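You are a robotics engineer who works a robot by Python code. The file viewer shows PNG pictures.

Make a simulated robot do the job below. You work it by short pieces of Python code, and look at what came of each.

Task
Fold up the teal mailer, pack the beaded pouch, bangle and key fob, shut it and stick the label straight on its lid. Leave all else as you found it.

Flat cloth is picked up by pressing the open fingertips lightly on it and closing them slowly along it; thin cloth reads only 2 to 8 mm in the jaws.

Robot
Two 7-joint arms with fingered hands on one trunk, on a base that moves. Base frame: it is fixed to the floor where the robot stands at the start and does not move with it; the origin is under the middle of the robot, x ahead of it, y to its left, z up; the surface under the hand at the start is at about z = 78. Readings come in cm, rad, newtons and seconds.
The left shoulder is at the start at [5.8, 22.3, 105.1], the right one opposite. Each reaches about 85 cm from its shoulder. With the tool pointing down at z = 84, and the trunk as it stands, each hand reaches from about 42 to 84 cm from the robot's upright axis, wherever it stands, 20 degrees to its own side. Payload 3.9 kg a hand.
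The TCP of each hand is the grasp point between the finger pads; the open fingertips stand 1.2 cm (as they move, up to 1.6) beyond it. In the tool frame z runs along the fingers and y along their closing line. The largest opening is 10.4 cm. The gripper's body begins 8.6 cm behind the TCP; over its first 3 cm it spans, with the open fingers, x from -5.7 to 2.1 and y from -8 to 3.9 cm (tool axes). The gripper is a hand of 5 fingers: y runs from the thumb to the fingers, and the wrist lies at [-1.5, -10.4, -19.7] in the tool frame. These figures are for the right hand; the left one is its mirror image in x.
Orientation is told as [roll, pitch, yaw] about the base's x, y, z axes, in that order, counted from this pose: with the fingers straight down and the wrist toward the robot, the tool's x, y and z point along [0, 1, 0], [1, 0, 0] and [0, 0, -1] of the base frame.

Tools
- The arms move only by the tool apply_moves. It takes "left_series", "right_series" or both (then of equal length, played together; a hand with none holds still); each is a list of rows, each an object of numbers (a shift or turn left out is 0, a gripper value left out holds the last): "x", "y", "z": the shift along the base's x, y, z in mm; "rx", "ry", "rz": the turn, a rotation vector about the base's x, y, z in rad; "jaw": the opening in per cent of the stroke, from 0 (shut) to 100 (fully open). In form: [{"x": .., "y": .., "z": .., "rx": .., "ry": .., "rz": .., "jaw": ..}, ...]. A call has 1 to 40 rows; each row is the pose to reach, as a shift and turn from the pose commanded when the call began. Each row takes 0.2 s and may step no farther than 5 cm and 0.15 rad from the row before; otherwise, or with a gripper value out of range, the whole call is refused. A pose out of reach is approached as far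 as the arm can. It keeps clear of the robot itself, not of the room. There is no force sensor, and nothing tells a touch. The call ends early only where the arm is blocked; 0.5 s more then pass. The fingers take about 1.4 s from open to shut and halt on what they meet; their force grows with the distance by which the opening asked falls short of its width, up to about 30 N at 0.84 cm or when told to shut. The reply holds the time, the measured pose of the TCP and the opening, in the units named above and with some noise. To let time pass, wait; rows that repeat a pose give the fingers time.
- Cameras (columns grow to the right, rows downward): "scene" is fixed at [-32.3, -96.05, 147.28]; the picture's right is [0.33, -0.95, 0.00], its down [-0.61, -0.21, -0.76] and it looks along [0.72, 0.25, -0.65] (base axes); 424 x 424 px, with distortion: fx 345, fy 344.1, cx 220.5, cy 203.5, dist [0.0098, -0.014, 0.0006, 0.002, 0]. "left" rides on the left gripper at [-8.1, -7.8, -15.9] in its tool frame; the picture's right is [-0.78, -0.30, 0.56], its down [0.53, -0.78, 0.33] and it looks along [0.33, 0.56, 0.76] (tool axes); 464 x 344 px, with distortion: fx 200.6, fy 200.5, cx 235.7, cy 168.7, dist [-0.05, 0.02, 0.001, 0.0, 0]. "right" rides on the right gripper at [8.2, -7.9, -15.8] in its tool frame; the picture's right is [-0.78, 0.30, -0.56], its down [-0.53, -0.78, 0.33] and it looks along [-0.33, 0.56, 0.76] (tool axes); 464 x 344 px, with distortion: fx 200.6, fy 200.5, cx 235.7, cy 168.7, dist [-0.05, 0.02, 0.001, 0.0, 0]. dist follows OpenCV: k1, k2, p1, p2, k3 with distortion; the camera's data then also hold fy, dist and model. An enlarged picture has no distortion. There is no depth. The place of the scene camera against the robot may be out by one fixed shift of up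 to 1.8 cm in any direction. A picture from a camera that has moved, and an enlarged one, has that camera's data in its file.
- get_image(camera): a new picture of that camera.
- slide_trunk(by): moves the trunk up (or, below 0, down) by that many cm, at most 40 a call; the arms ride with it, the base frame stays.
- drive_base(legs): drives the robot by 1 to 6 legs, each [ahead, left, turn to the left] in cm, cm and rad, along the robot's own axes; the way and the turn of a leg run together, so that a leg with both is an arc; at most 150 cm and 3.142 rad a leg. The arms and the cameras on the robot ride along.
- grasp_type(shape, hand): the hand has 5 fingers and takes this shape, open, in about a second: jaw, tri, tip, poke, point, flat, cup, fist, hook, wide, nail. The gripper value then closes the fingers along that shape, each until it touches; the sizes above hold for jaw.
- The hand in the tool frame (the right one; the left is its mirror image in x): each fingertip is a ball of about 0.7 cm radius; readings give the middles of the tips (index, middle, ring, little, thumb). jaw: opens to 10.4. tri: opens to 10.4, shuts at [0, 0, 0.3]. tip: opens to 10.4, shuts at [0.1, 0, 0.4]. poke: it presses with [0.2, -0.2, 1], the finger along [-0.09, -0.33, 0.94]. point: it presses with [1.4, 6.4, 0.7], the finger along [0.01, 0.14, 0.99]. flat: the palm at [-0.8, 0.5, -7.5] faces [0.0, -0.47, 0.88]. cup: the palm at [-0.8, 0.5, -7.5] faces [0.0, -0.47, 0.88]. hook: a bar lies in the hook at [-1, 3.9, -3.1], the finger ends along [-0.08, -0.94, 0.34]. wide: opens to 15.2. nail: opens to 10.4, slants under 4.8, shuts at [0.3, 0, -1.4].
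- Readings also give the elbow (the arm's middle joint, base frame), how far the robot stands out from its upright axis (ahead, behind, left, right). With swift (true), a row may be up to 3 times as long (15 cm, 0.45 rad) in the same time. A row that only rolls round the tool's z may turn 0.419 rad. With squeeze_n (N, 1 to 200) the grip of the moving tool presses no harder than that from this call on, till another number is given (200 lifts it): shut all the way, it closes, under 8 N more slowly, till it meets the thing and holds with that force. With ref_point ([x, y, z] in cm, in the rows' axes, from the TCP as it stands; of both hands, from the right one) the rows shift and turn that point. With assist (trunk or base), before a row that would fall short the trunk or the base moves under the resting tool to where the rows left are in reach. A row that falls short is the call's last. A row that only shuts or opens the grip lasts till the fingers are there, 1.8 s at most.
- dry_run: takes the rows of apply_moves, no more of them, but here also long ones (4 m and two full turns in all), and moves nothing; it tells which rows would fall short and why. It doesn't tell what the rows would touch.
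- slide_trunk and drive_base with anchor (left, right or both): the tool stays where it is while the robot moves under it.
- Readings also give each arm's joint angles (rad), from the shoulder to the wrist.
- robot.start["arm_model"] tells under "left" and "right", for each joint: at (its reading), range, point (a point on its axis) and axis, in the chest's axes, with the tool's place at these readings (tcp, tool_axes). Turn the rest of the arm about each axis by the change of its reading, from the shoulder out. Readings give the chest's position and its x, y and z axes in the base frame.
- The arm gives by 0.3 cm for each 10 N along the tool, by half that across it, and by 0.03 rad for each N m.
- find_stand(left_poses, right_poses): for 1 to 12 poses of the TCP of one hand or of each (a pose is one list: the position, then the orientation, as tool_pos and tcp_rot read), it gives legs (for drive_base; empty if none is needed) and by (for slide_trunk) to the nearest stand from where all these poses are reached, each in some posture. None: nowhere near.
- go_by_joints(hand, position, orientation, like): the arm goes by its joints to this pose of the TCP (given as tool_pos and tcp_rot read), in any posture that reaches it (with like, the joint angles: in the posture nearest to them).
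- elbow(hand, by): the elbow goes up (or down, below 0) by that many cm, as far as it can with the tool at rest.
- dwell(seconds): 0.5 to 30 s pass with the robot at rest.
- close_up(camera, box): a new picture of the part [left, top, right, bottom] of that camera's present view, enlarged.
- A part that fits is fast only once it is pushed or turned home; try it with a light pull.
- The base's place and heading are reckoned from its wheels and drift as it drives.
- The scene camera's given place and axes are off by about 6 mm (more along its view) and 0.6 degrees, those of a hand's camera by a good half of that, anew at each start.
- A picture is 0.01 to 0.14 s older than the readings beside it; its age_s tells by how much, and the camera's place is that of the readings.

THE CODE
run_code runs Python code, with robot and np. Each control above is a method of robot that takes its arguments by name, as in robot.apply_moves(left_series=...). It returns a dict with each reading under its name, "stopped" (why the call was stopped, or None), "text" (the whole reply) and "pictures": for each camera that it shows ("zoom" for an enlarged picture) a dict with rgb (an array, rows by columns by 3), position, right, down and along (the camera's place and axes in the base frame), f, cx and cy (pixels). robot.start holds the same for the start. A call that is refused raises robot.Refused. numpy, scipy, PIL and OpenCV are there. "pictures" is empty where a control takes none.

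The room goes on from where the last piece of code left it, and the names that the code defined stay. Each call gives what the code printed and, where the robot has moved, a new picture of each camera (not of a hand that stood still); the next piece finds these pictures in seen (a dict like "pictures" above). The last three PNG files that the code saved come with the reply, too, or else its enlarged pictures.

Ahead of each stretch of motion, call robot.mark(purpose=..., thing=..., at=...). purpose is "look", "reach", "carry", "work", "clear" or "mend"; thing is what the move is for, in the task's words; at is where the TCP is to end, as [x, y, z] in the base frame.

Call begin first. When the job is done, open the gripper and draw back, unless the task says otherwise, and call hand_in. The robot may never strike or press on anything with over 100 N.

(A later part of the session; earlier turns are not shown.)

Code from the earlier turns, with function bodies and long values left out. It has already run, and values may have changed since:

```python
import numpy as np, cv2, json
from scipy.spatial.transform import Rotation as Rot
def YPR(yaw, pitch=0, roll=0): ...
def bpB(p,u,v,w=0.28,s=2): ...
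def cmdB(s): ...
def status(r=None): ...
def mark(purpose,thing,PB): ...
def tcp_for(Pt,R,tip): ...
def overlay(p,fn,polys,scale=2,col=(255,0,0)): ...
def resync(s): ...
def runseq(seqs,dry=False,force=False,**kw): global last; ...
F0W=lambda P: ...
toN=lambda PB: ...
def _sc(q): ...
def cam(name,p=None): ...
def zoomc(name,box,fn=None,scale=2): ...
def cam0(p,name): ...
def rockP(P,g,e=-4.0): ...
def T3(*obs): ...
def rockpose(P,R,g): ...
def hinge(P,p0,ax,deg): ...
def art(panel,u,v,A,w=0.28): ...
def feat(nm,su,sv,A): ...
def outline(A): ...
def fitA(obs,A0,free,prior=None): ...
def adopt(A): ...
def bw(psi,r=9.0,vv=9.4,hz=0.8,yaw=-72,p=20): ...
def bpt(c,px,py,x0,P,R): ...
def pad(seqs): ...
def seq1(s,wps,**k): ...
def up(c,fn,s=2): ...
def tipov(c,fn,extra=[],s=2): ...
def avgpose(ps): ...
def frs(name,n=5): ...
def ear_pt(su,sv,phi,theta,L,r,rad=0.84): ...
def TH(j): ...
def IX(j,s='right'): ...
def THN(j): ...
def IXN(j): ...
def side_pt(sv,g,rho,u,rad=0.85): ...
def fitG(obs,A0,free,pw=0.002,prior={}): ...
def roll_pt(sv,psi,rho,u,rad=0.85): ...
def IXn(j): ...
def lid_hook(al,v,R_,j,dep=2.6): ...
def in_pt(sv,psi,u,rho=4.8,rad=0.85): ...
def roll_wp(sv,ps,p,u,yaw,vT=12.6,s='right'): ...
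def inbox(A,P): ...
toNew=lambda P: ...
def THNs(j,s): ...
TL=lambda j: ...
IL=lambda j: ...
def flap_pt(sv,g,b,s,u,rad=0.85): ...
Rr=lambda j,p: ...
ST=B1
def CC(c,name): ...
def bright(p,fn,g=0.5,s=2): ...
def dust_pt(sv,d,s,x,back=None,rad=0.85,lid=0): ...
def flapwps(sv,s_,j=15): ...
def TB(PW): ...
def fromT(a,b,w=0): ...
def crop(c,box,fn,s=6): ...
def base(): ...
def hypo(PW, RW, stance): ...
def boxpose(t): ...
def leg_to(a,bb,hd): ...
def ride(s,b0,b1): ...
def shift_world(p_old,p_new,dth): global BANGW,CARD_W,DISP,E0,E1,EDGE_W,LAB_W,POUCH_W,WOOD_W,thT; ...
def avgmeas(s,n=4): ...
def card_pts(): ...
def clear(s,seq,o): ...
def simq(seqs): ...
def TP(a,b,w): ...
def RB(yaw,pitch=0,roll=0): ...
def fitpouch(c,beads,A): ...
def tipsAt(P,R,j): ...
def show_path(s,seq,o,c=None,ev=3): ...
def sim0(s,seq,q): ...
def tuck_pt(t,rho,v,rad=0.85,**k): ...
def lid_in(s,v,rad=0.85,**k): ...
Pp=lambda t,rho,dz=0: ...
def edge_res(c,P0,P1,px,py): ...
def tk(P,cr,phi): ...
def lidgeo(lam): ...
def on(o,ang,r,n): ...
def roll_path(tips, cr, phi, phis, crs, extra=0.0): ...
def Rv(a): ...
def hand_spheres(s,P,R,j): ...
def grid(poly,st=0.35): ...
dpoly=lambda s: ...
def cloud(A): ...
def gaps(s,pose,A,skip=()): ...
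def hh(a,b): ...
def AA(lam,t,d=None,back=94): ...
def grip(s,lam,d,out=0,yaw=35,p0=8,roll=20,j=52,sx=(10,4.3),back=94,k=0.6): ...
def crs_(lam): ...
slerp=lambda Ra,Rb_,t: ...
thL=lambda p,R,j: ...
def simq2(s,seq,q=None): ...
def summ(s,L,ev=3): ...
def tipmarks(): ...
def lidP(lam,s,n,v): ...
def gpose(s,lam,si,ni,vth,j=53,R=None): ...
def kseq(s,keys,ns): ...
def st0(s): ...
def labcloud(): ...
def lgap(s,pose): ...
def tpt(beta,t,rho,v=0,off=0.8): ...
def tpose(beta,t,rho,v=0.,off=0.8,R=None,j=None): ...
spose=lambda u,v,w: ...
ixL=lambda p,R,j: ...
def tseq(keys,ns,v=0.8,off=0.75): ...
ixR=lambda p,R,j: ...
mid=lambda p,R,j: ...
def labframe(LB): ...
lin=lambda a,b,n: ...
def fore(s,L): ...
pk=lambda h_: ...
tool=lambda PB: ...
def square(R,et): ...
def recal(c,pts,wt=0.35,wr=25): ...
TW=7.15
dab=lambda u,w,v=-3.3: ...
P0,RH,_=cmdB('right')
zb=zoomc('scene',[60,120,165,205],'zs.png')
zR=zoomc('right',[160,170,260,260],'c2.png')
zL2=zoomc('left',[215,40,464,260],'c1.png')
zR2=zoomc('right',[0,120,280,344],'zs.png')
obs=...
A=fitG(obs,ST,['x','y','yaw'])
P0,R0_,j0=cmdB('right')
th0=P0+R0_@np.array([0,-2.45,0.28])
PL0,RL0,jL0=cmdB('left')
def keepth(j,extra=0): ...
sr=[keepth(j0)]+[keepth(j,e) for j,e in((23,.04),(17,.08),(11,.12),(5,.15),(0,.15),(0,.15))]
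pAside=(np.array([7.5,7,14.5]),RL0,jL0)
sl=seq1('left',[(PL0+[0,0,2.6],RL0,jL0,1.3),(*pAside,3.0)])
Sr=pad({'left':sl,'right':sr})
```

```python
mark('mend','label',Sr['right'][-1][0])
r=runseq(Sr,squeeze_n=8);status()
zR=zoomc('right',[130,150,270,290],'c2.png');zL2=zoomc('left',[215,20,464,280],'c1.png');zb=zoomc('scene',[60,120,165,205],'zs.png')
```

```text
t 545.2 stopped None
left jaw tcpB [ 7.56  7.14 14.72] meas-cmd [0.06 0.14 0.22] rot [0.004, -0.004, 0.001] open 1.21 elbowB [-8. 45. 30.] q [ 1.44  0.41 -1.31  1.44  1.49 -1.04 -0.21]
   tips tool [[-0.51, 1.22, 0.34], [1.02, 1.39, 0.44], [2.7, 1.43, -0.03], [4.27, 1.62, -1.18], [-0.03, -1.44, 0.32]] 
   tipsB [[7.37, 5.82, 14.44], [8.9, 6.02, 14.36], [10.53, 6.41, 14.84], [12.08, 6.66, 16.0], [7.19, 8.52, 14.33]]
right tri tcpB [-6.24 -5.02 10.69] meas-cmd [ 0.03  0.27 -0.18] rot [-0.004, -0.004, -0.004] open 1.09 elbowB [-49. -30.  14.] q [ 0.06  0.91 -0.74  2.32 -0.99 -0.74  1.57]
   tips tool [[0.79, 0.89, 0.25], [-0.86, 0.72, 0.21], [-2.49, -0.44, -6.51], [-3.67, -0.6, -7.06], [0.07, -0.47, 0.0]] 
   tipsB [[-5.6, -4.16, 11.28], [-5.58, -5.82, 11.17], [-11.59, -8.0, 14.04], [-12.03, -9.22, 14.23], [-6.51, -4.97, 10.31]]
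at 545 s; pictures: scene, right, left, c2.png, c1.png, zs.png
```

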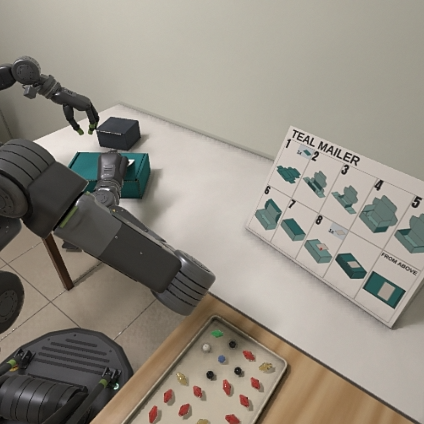

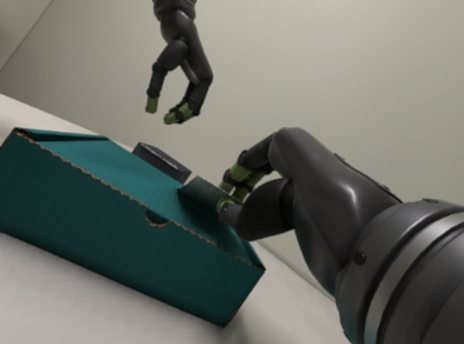

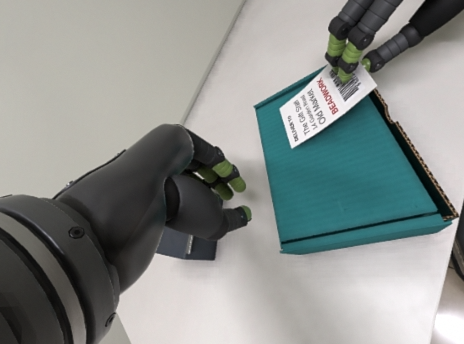

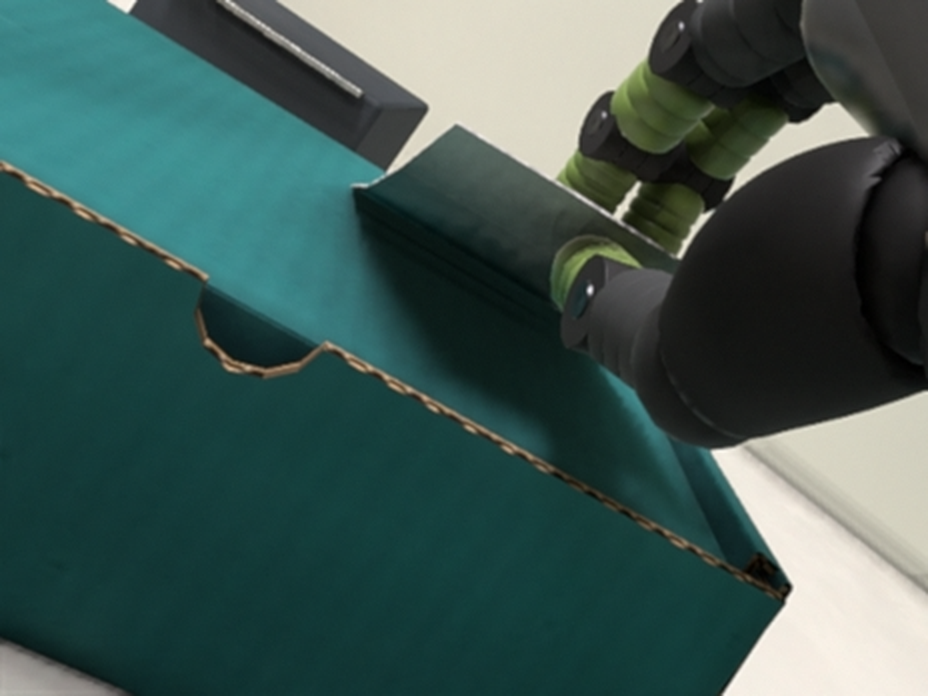

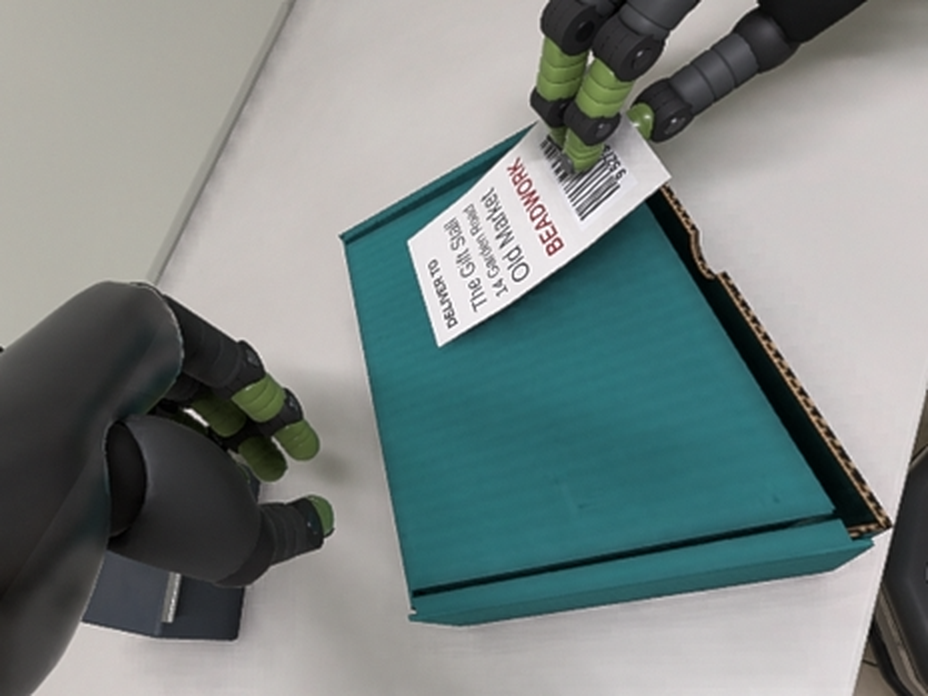

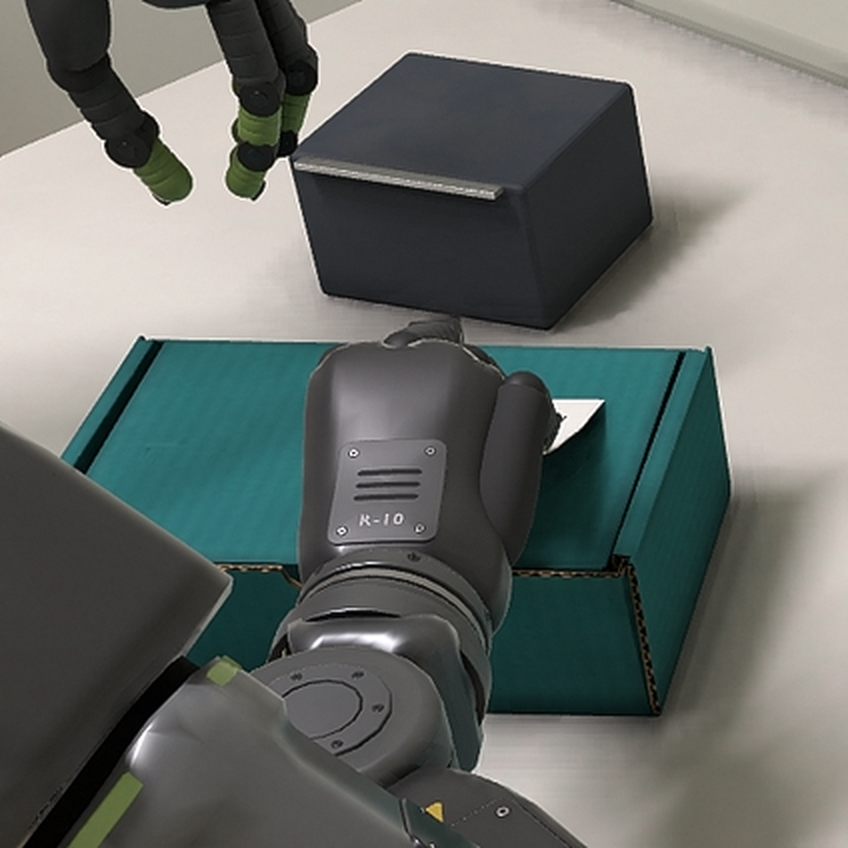

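```python
P0,R0_,_=cmdB('right')
qL=recal(zL2,[((7.48,-11.74,TW),339,236),((7.48,11.74,TW),409,616),((-7.48,11.74,TW),873,540)])
a_,b_=bpB(qL,438,346,7.3),bpB(qL,407,240,7.3);print(a_.round(2),b_.round(2));dy=np.degrees(np.arctan2(-(a_-b_)[0],(a_-b_)[1]));print(dy)
print(Rot.from_matrix(R0_@RH.T).as_rotvec()*57.3)
RH2=RH.copy()
Ph=np.array([-0.95,-3.55,15.7])
Ss={'right':seq1('right',[(P0+[0.55,0,1.4],R0_,0,0.8),(P0+[1.9,0.2,3.7],slerp(R0_,RH2,.3),0,1.2),(P0+[3.4,0.8,5.0],slerp(R0_,RH2,.8),0,1.2),(Ph,RH2,0,1.0)])}
for p in Ss['right']: print(p[0].round(1),hh(cmdB('left'),p)[0])
mark('mend','label',Ph)
r=runseq(Ss);status()
zR=zoomc('right',[100,130,300,330],'c2.png');zL2=zoomc('left',[215,0,464,280],'c1.png');zb=zoomc('scene',[60,120,165,205],'zs.png')
```

```text
recal [ 0.03  0.29 -0.03 -0.   -0.01 -0.01] 0.11
[ 3.2  -0.56  7.3 ] [ 3.29 -8.21  7.3 ]
0.7001330546189029
[-0.26  4.88  3.54]
[-6.2 -5.3 11.2] 14.9
[-5.9 -5.3 11.9] 14.5
[-5.4 -5.3 12.9] 14.0
[-4.8 -5.2 14. ] 13.2
[-4.1 -5.  14.9] 12.4
[-3.2 -4.6 15.8] 11.4
[-2.3 -4.2 15.9] 10.4
[-1.4 -3.8 15.8] 9.5
[-1.  -3.6 15.7] 9.0
t 547.5 stopped None
left jaw tcpB [ 7.6   7.15 14.69] meas-cmd [0.1  0.15 0.19] rot [0.004, -0.004, 0.001] open 1.21 elbowB [-8. 45. 30.] q [ 1.44  0.41 -1.31  1.44  1.49 -1.04 -0.21]
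   tips tool [[-0.51, 1.22, 0.34], [1.02, 1.39, 0.44], [2.7, 1.43, -0.03], [4.27, 1.62, -1.18], [-0.03, -1.44, 0.32]] 
   tipsB [[7.4, 5.83, 14.41], [8.93, 6.03, 14.33], [10.56, 6.42, 14.81], [12.11, 6.67, 15.97], [7.23, 8.53, 14.3]]
right tri tcpB [-1.12 -3.36 15.44] meas-cmd [-0.17  0.19 -0.26] rot [-0.002, 0.002, -0.005] open 0.7 elbowB [-44. -27.  11.] q [ 0.27  0.74 -0.78  2.27 -0.86 -0.82  1.38]
   tips tool [[0.81, 0.8, 0.29], [-0.94, 0.7, 0.31], [-2.49, -0.44, -6.51], [-3.67, -0.6, -7.06], [0.1, -0.53, 0.13]] 
   tipsB [[-0.5, -2.53, 15.99], [-0.48, -4.28, 15.9], [-6.9, -6.02, 18.33], [-7.42, -7.21, 18.47], [-1.28, -3.27, 14.92]]
at 547 s; pictures: scene, right, c2.png, c1.png, zs.png
```

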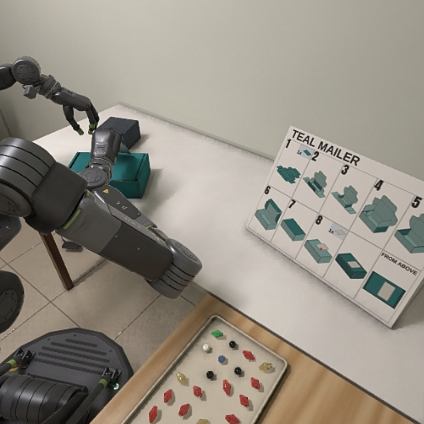

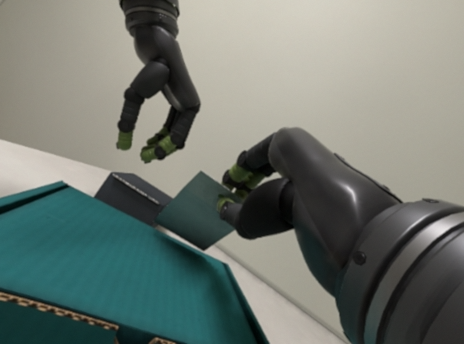

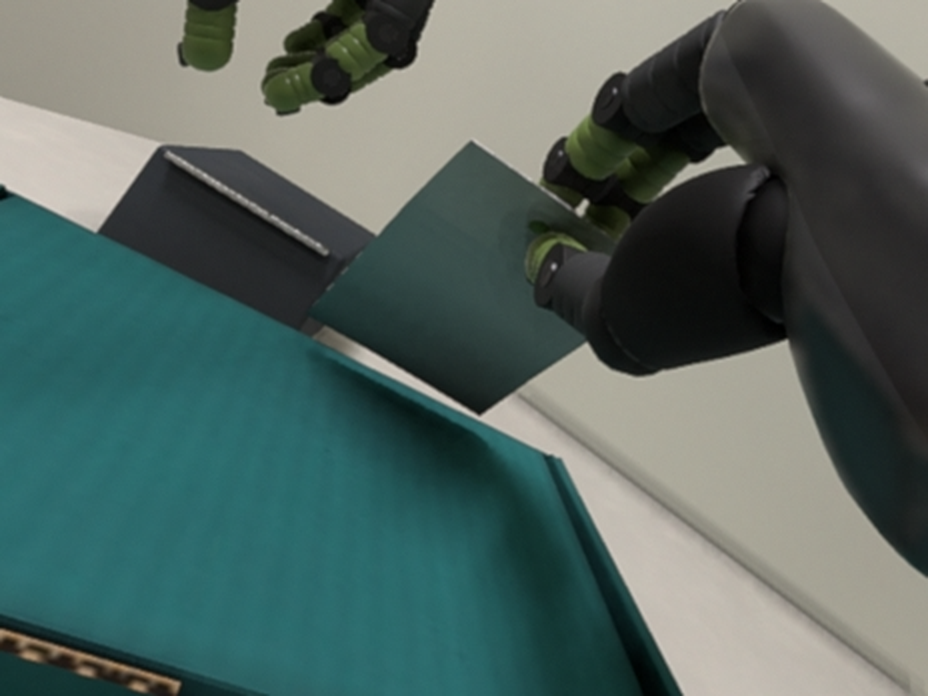

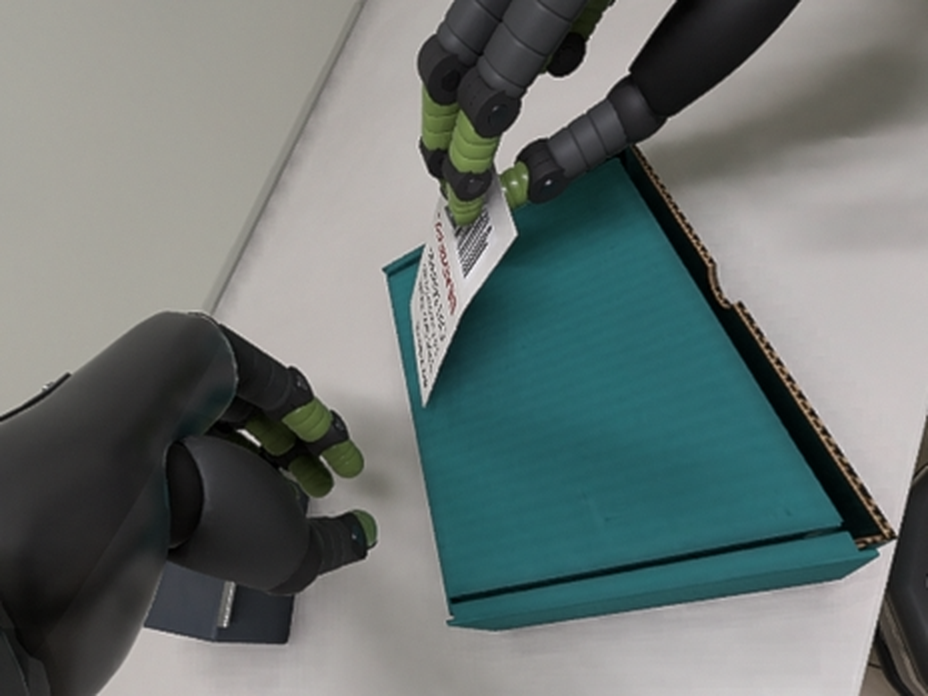

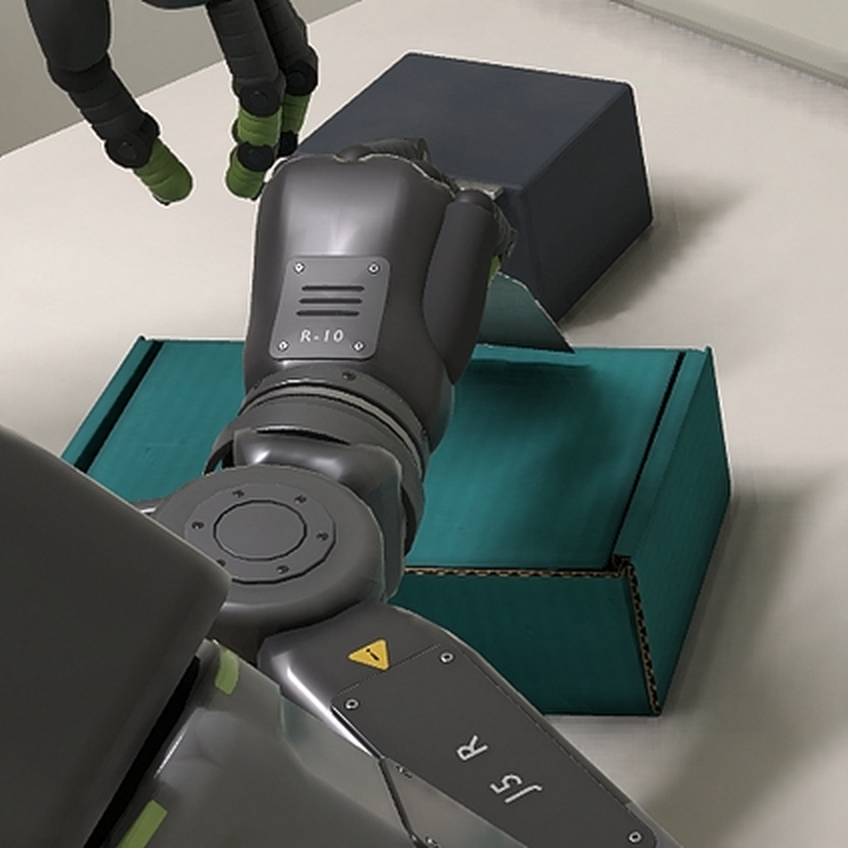

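```python
qL=recal(zL2,[((7.48,-11.74,TW),382,270),((7.48,11.74,TW),447,622),((-7.48,11.74,TW),878,550)])
qR=recal(zR,[((7.48,-11.74,TW),561,460)])
qb=recal(zb,[((7.48,-11.74,TW),711,348),((7.48,11.74,TW),139,337),((-7.48,-11.74,.1),661,715),((7.48,-11.74,.1),731,499),((-7.48,-11.74,TW),638,565)])
FL=T3((qL,425,407),(qR,309,315));FR=T3((qL,409,301),(qR,480,415));NL=T3((qL,518,235),(qR,471,141))
print(FL,FR,T3((qL,409,301),(qb,575,353)),NL)
e=FL[0]-FR[0];print(e,np.degrees(np.arctan2(-e[0],e[1])),np.degrees(np.arcsin(e[2]/np.linalg.norm(e))),FL[0]-NL[0])
for px,py in((841,526),(619,159),(451,598),(388,276)): print(bpB(qL,px,py,7.15).round(2))
```

```text
recal [ 0.02  0.31 -0.02 -0.   -0.01 -0.01] 0.1
recal [-0.02 -0.02 -0.05  0.    0.   -0.  ] 0.01
recal [-0.23 -0.1  -0.01 -0.   -0.    0.  ] 0.19
(array([6.03, 0.87, 8.28]), [0.09, 0.09]) (array([ 5.7 , -6.74,  8.02]), [0.09, 0.09]) (array([ 5.65, -6.74,  8.07]), [0.07, 0.07]) (array([-1.74,  0.88, 16.51]), [0.13, 0.13])
[0.33 7.61 0.26] -2.4830182756414176 1.9549461355070443 [ 7.77 -0.01 -8.23]
[-7.06 10.81  7.15]
[-7.31 -9.67  7.15]
[ 7.1  10.64  7.15]
[  7.15 -10.78   7.15]
at 547 s; pictures: none, as the robot has not moved
```

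```python
P0,R0_,_=cmdB('right');FC=(FL[0]+FR[0])/2
eu=e/np.linalg.norm(e);Rc=square(np.eye(3),eu);RH=Rc@R0_
Pq=FC+Rc@(P0-FC)+[5.78-FC[0],-3.3-FC[1],0]
Pc=Pq+[0,0,7.28-FC[2]];print(Pq,Pc)
offs=[(P0+Pq)/2,Pq+[0,0,-0.3],Pc]+[Pc+[a,0,b] for a,b in((-0.45,-0.6),(-1.0,-1.5),(-1.55,-2.5),(-2.0,-3.5),(-2.35,-4.4),(-2.5,-4.85))]
St={'right':[(p,slerp(R0_,RH,0.6) if i==0 else RH,0) for i,p in enumerate(offs)]};print(offs[-1],gaps('right',(offs[-1]-[0,0,0.2],RH,0),ST))
mark('carry','label',offs[-1])
r=runseq(St);status()
zR=zoomc('right',[130,150,270,290],'c2.png');zL2=zoomc('left',[215,0,464,280],'c1.png');zb=zoomc('scene',[60,120,165,205],'zs.png')
```

```text
[-1.01 -3.95 15.72] [-1.01 -3.95 14.85]
[-3.51 -3.95 10.  ] {'lid': (0.8, 'T2'), 'tuck': (0.9, 'T2'), 'front': (0.8, 'T3')}
t 549.6 stopped None
left jaw tcpB [ 7.57  7.15 14.71] meas-cmd [0.07 0.15 0.21] rot [0.004, -0.004, 0.001] open 1.21 elbowB [-8. 45. 30.] q [ 1.44  0.41 -1.31  1.44  1.49 -1.04 -0.21]
   tips tool [[-0.51, 1.22, 0.34], [1.02, 1.39, 0.44], [2.7, 1.43, -0.03], [4.27, 1.62, -1.18], [-0.03, -1.44, 0.32]] 
   tipsB [[7.37, 5.83, 14.43], [8.9, 6.03, 14.35], [10.53, 6.42, 14.83], [12.08, 6.67, 15.99], [7.19, 8.52, 14.32]]
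right tri tcpB [-3.51 -3.66  9.72] meas-cmd [-0.01  0.29 -0.28] rot [0.001, 0.001, -0.006] open 0.25 elbowB [-48. -27.  11.] q [ 0.1   0.77 -0.76  2.19 -1.15 -0.71  1.61]
   tips tool [[0.78, 0.65, 0.44], [-0.85, 0.62, 0.35], [-2.49, -0.44, -6.51], [-3.67, -0.6, -7.06], [0.1, -0.53, 0.13]] 
   tipsB [[-2.87, -2.82, 10.04], [-2.84, -4.45, 10.11], [-9.18, -6.47, 12.69], [-9.65, -7.68, 12.87], [-3.67, -3.59, 9.2]]
at 550 s; pictures: scene, right, c2.png, c1.png, zs.png
```

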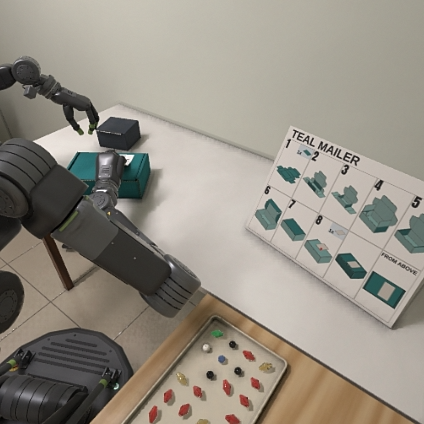

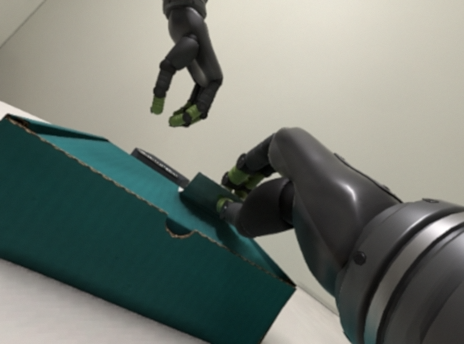

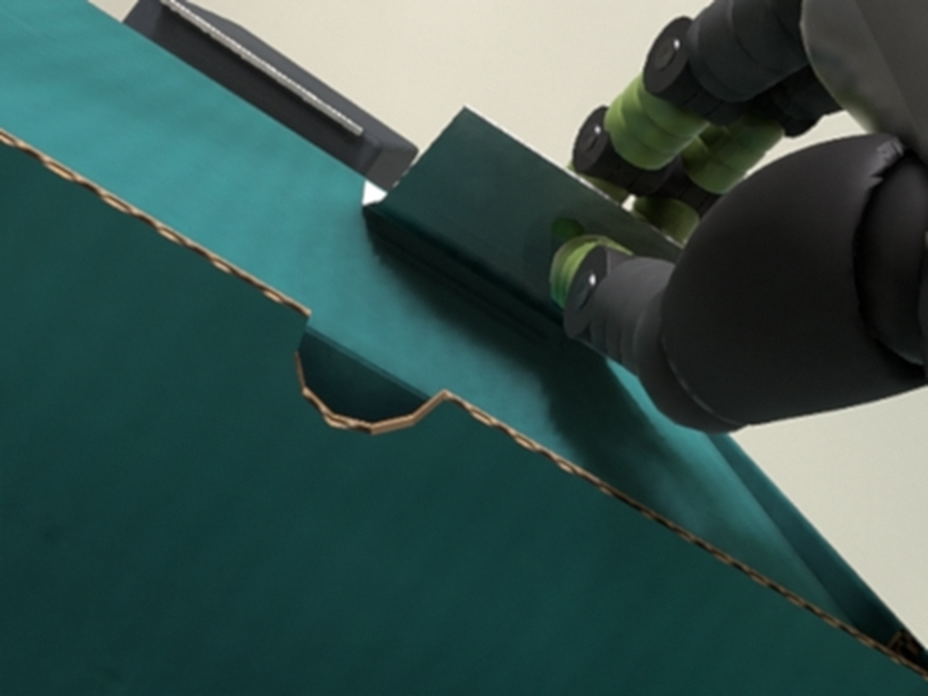

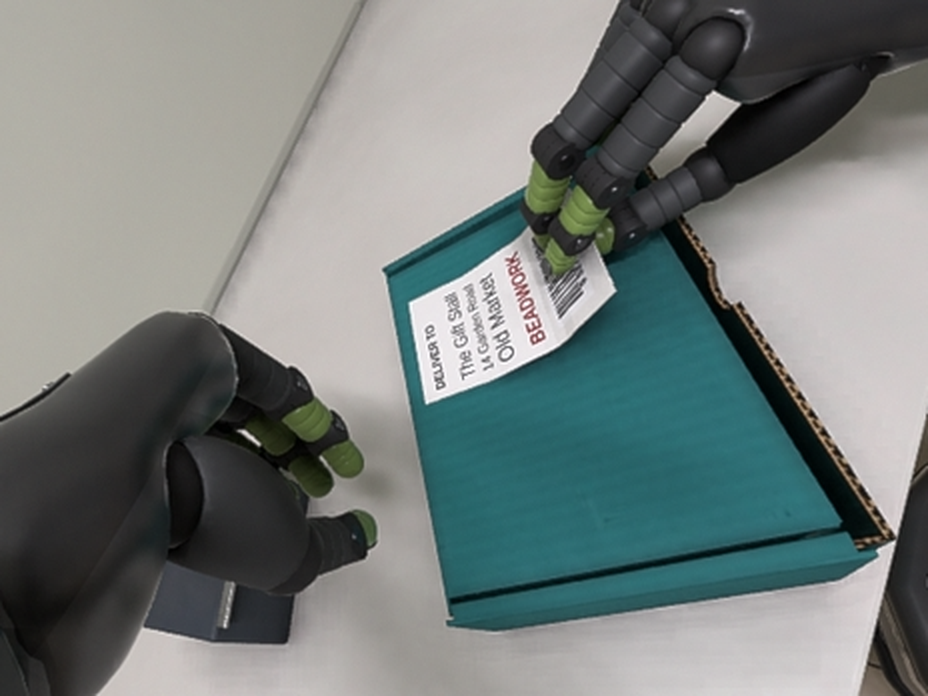

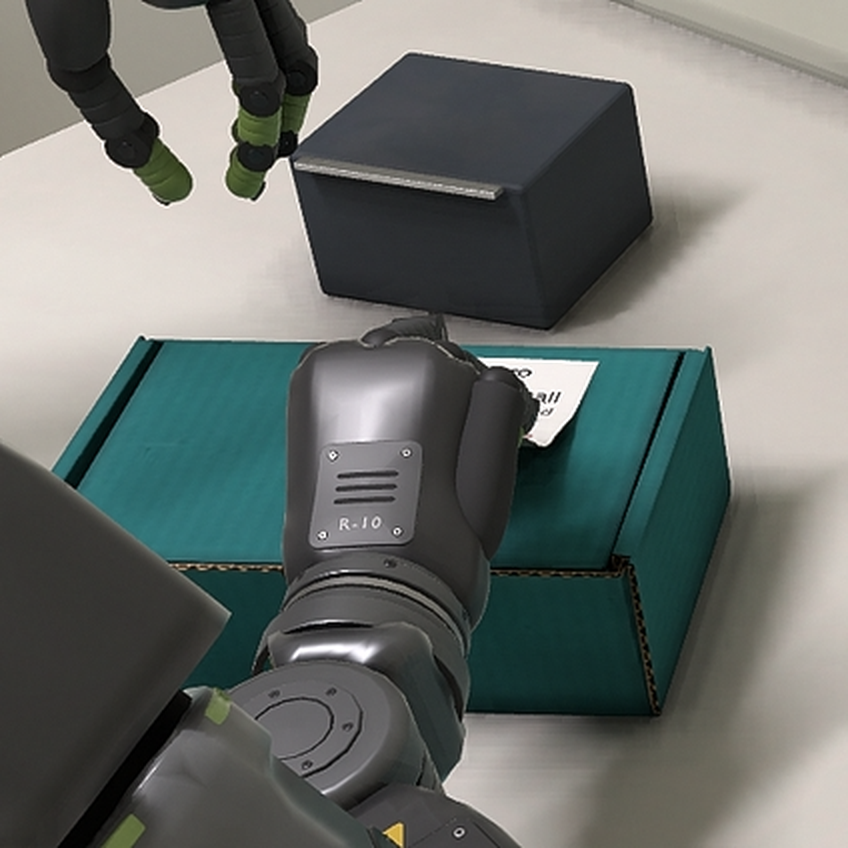

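```python
qL=recal(zL2,[((7.48,-11.74,TW),382,270),((7.48,11.74,TW),447,622),((-7.48,11.74,TW),878,550)])
qb=recal(zb,[((7.48,-11.74,TW),711,348),((7.48,11.74,TW),139,337),((-7.48,-11.74,.1),661,715),((7.48,-11.74,.1),731,499),((-7.48,-11.74,TW),638,565)])
a_,b_,c_=bpB(qL,426,404,7.3),bpB(qL,409,302,7.3),bpB(qL,497,380,7.3);print(a_.round(2),b_.round(2),c_.round(2),np.degrees(np.arctan2(-(a_-b_)[0],(a_-b_)[1])))
print(T3((qL,409,302),(qb,599,362)),bpB(qb,599,362,7.3).round(2),bpB(qb,480,359,7.3).round(2),bpB(qb,680,351,7.3).round(2),bpB(qb,163,341,7.3).round(2),T3((qL,616,291),(zR,465,107)))
```

```text
recal [ 0.03  0.32 -0.02 -0.   -0.01 -0.01] 0.1
recal [-0.23 -0.1  -0.01 -0.   -0.    0.  ] 0.19
[6.29 0.2  7.3 ] [ 6.  -7.5  7.3] [2.16 0.51 7.3 ] -2.137035642788693
(array([ 6.  , -7.47,  7.36]), [0.03, 0.03]) [ 6.14 -7.44  7.3 ] [ 6.16 -2.64  7.3 ] [  7.11 -10.51   7.3 ] [ 6.96 10.44  7.3 ] (array([-4.12,  0.52, 10.52]), [0.11, 0.11])
at 550 s; pictures: none, as the robot has not moved
```

```python
RPp=cmdB('left')[1];jp=12
dab=lambda u,w,v=-3.5:(tcp_for([u,v,w],RPp,[0.25,0,0.35]),RPp,jp)
Rn=cmdB('right')
Sp={'left':seq1('left',[(*dab(4.3,10.3,-2.2),2.8),(*dab(3.9,8.2),1.1),(*dab(3.9,7.55),0.4)])}
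print([hh(p,Rn)[0] for p in Sp['left']],hh(Sp['left'][-1],(Rn[0]+[0,0,1],Rn[1],24)))
mark('work','label',Sp['left'][-1][0])
r=runseq(Sp)
P0,RH,_=cmdB('right')
mark('clear','label',P0+[0,0,0.9])
r=runseq({'right':[(P0+[0.1,0,0.25],RH,8),(P0+[0.25,0,0.55],RH,15),(P0+[0.35,0,0.8],RH,21),(P0+[0.35,0,0.8],RH,24)]});status()
zR=zoomc('right',[150,150,270,260],'c2.png');zL2=zoomc('left',[200,80,400,280],'c1.png');zb=zoomc('scene',[60,120,165,205],'zs.png')
```

```text
[10.8, 8.2, 6.3, 5.4, 5.1, 4.8, 4.5, 4.5, 4.5] (3.7, 'T4', 'I0')
t 553.6 stopped None
left jaw tcpB [ 3.55 -3.61  8.55] meas-cmd [-0.11 -0.07  0.65] rot [-0.0, -0.005, -0.001] open 1.26 elbowB [-8. 37. 27.] q [ 1.36  0.15 -1.41  1.31  1.31 -0.91 -0.05]
   tips tool [[-0.59, 1.41, 0.42], [1.14, 1.51, 0.42], [2.7, 1.43, -0.03], [4.27, 1.62, -1.18], [0.04, -1.3, 0.36]] 
   tipsB [[3.32, -5.14, 8.21], [5.02, -4.83, 8.22], [6.51, -4.35, 8.67], [8.06, -4.1, 9.84], [3.28, -2.36, 8.12]]
right tri tcpB [-3.32 -3.73 10.56] meas-cmd [-0.16  0.22 -0.24] rot [0.001, 0.002, -0.008] open 3.1 elbowB [-48. -27.  11.] q [ 0.12  0.77 -0.76  2.2  -1.11 -0.71  1.58]
   tips tool [[0.88, 1.92, 0.43], [-0.93, 1.88, 0.37], [-2.5, -0.68, -5.59], [-3.8, -0.85, -6.34], [0.14, -2.65, 0.26]] 
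   tipsB [[-2.05, -2.72, 11.98], [-1.99, -4.53, 12.03], [-8.31, -6.51, 12.87], [-8.95, -7.85, 13.14], [-4.43, -3.74, 8.14]]
at 554 s; pictures: scene, right, left, c2.png, c1.png, zs.png
```

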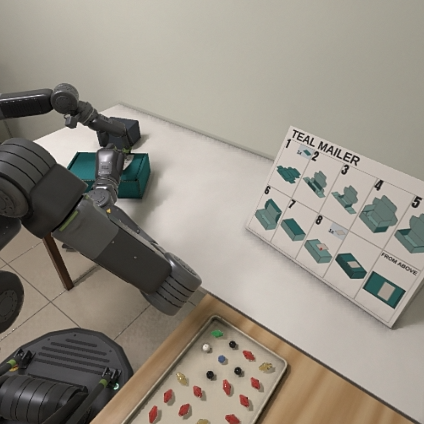

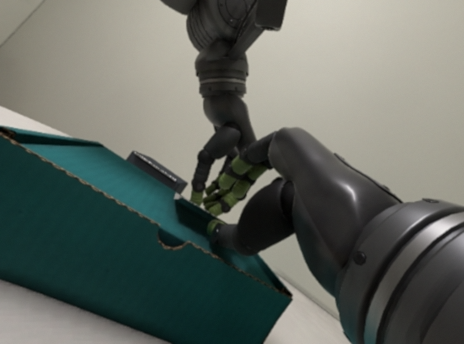

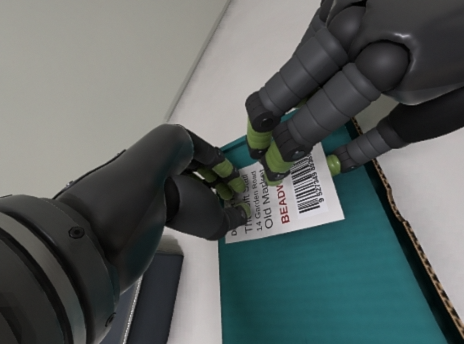

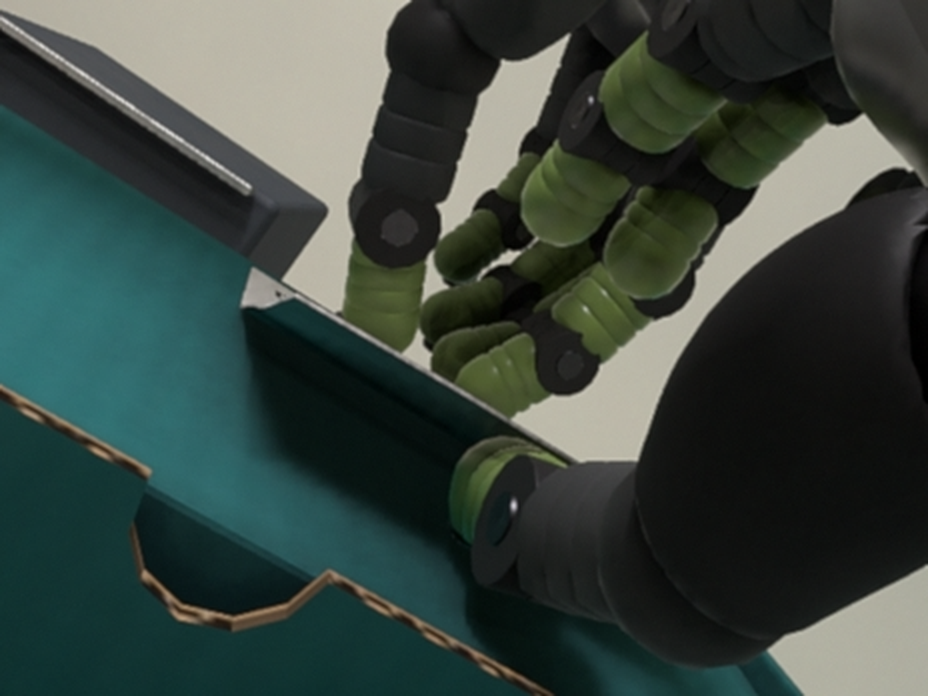

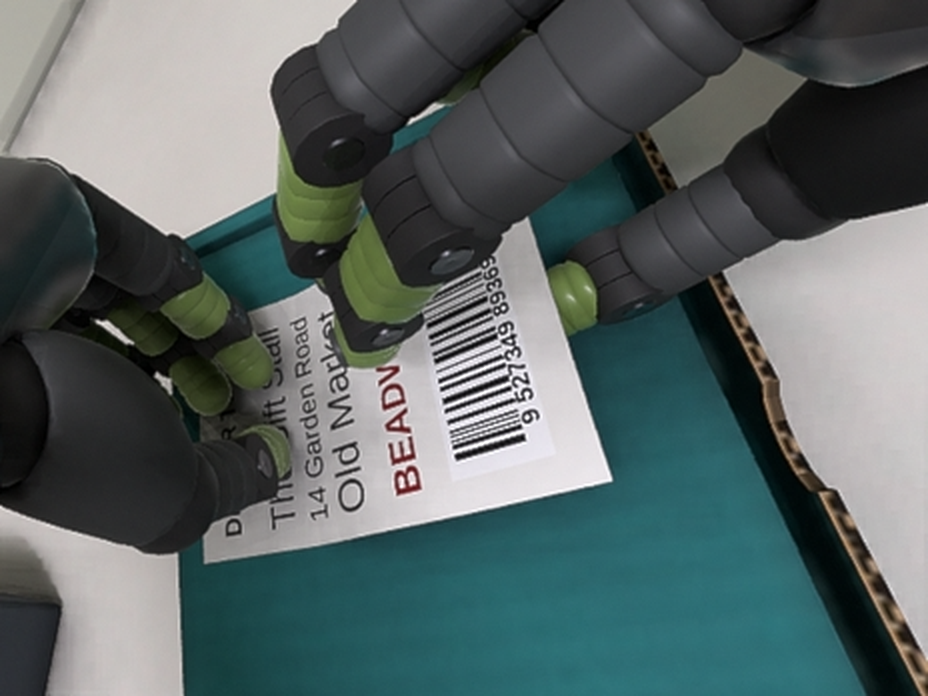

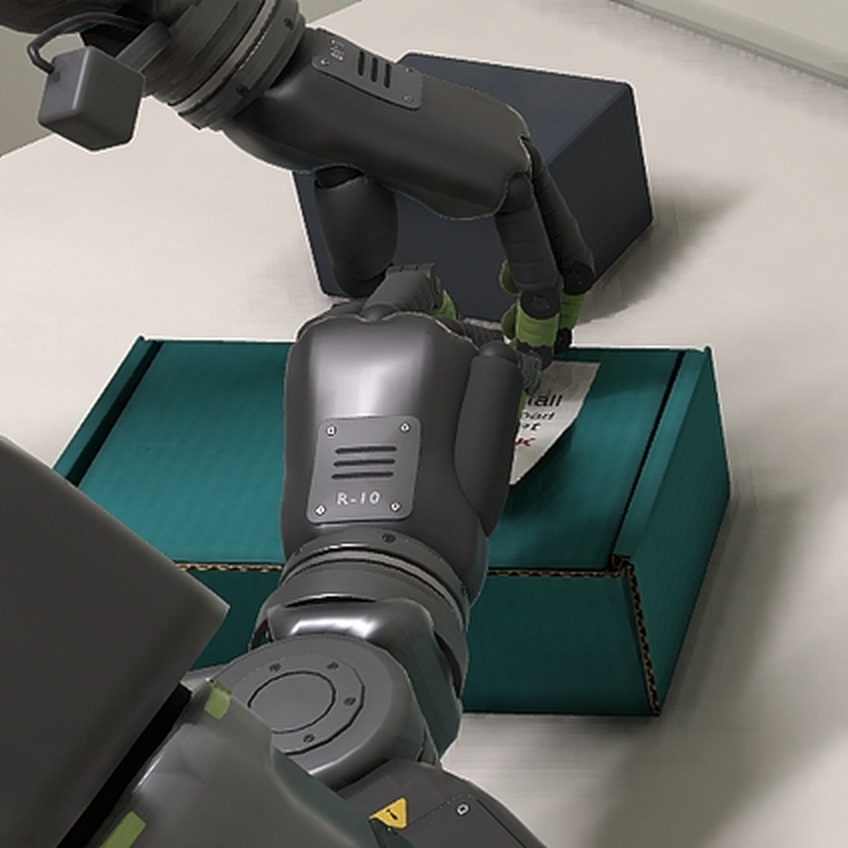

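```python
P1,RH,j1=cmdB('right')
r=runseq({'right':[(P1+[-0.3,0,0.08],RH,j1),(P1+[-0.65,0,0.15],RH,j1),(P1+[-0.9,0,0.2],RH,j1)]});status()
zR=zoomc('right',[150,150,270,260],'c2.png');zL2=zoomc('left',[200,80,400,280],'c1.png');zb=zoomc('scene',[60,120,165,205],'zs.png')
```

```text
t 554.5 stopped None
left jaw tcpB [ 3.5  -3.61  8.56] meas-cmd [-0.15 -0.07  0.66] rot [-0.0, -0.005, -0.001] open 1.44 elbowB [-8. 37. 27.] q [ 1.36  0.15 -1.41  1.31  1.31 -0.91 -0.05]
   tips tool [[-0.59, 1.41, 0.42], [1.06, 1.34, 0.37], [2.7, 1.43, -0.03], [4.27, 1.62, -1.18], [0.06, -1.48, 0.29]] 
   tipsB [[3.28, -5.14, 8.22], [4.86, -4.68, 8.27], [6.47, -4.35, 8.68], [8.02, -4.1, 9.85], [3.21, -2.18, 8.2]]
right tri tcpB [-4.14 -3.97 10.64] meas-cmd [-0.08 -0.02 -0.36] rot [-0.0, 0.002, -0.005] open 2.51 elbowB [-48. -28.  11.] q [ 0.09  0.78 -0.76  2.23 -1.12 -0.72  1.58]
   tips tool [[0.88, 1.92, 0.43], [-0.93, 1.88, 0.37], [-2.5, -0.68, -5.59], [-3.74, -0.77, -6.16], [0.02, -1.93, 0.27]] 
   tipsB [[-2.87, -2.95, 12.06], [-2.81, -4.76, 12.11], [-9.12, -6.76, 12.95], [-9.57, -8.03, 13.2], [-4.88, -4.06, 8.84]]
at 555 s; pictures: scene, right, c2.png, c1.png, zs.png
```

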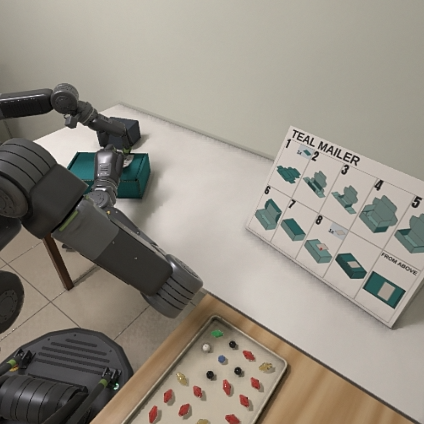

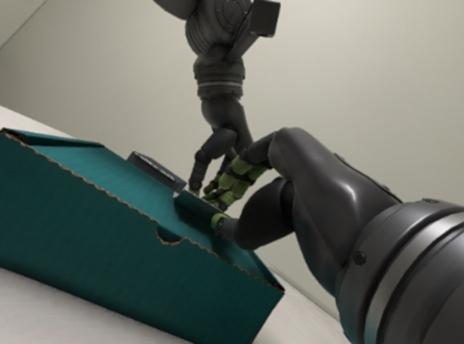

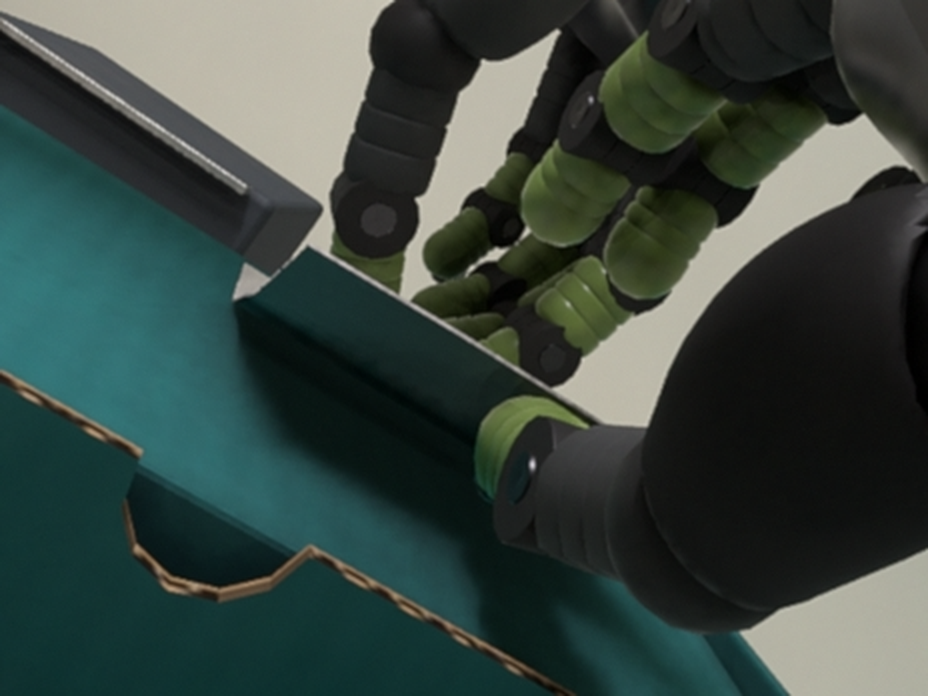

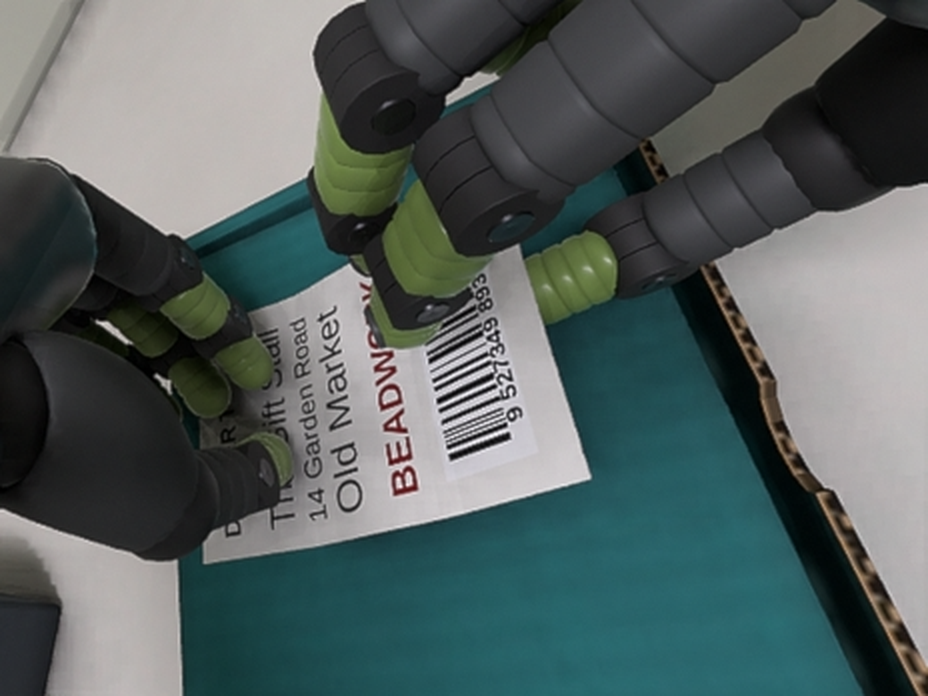

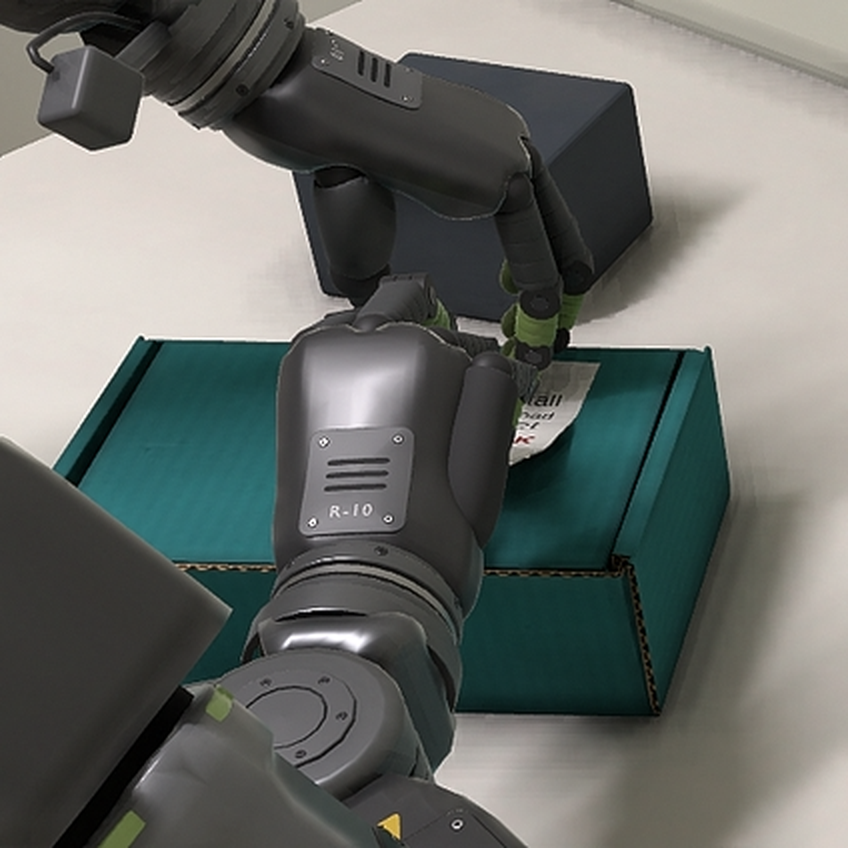

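```python
P1,RH,j1=cmdB('right')
Pe,Rend=(-2,-21,15),YPR(2,36)
wr=[(P1+[-1.6,0,0.1],RH,j1,0.7),(P1+[-3.6,-0.8,1.1],slerp(RH,Rend,.1),28,1.6),(np.array([-6.5,-12,14.2]),slerp(RH,Rend,.6),36,2.6),(np.array(Pe),Rend,50,2.8)]
Sq={'right':seq1('right',wr)}
print([gaps('right',(p[0]-[0,0,0.25],p[1],p[2]),ST).get('front',('-',))[0] for p in Sq['right']])
o={'right':simq2('right',Sq['right'])};summ('right',o['right'],3);c=clear('right',Sq['right'],o)
mark('clear','label',Pe)
r=runseq(Sq);status()
zL2=zoomc('left',[200,80,400,280],'c1.png');zb=zoomc('scene',[60,120,165,205],'zs.png');cR=frs('right');overlay(cR,'c2.png',[])
```

```text
[0.8, 1.0, 1.0, 1.5, '-', '-', '-', '-', '-', '-', '-', '-']
right max dq [0.09 0.12 0.05 0.08 0.18 0.07 0.09] q2max 1.4 err 0.0
   0 [ 0.1  0.8 -0.7  2.2 -1.1 -0.7  1.6] elbow T [-70. -10.] 12
   3 [ 0.   0.9 -0.7  2.3 -1.1 -0.8  1.6] elbow T [-72. -11.] 14
   6 [ 0.1  1.2 -0.6  2.4 -0.6 -0.8  1.5] elbow T [-76.  -7.] 21
   9 [ 0.2  1.4 -0.6  2.3 -0.2 -0.6  1.5] elbow T [-78.  -5.] 29
   11 [ 0.4  1.4 -0.6  2.2  0.  -0.5  1.3] elbow T [-77.  -4.] 30
min: arm axis-card, cam-card, tcp-card, elbow w, cam-wall, wrist-wall [27.6 36.1 29.9 12.  52.5 50.2] at rows [11 11 11  0 11 11] max err 0.0
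t 557.3 stopped None
left jaw tcpB [ 3.51 -3.56  8.57] meas-cmd [-0.14 -0.02  0.67] rot [0.003, -0.005, -0.003] open 1.38 elbowB [-8. 37. 27.] q [ 1.37  0.15 -1.41  1.31  1.31 -0.91 -0.05]
   tips tool [[-0.59, 1.41, 0.42], [1.06, 1.34, 0.37], [2.7, 1.43, -0.03], [4.27, 1.62, -1.18], [0.06, -1.48, 0.29]] 
   tipsB [[3.28, -5.09, 8.22], [4.86, -4.63, 8.28], [6.47, -4.3, 8.69], [8.02, -4.06, 9.86], [3.22, -2.13, 8.21]]
right tri tcpB [ -2.02 -21.02  14.75] meas-cmd [-0.02 -0.02 -0.25] rot [-0.001, -0.004, 0.0] open 5.04 elbowB [-48. -37.  29.] q [ 0.37  1.38 -0.6   2.2   0.03 -0.55  1.33]
   tips tool [[0.89, 3.28, 0.37], [-0.87, 3.34, 0.46], [-2.5, -0.68, -5.59], [-3.74, -0.77, -6.16], [-0.05, -3.31, 0.27]] 
   tipsB [[0.81, -20.02, 16.39], [0.97, -21.78, 16.36], [-5.79, -23.64, 18.87], [-6.15, -24.9, 19.28], [-4.53, -21.16, 12.58]]
right pos sd [0. 0. 0.] ang sd [0. 0. 0.]
at 557 s; pictures: scene, right, c1.png, zs.png, c2.png
```

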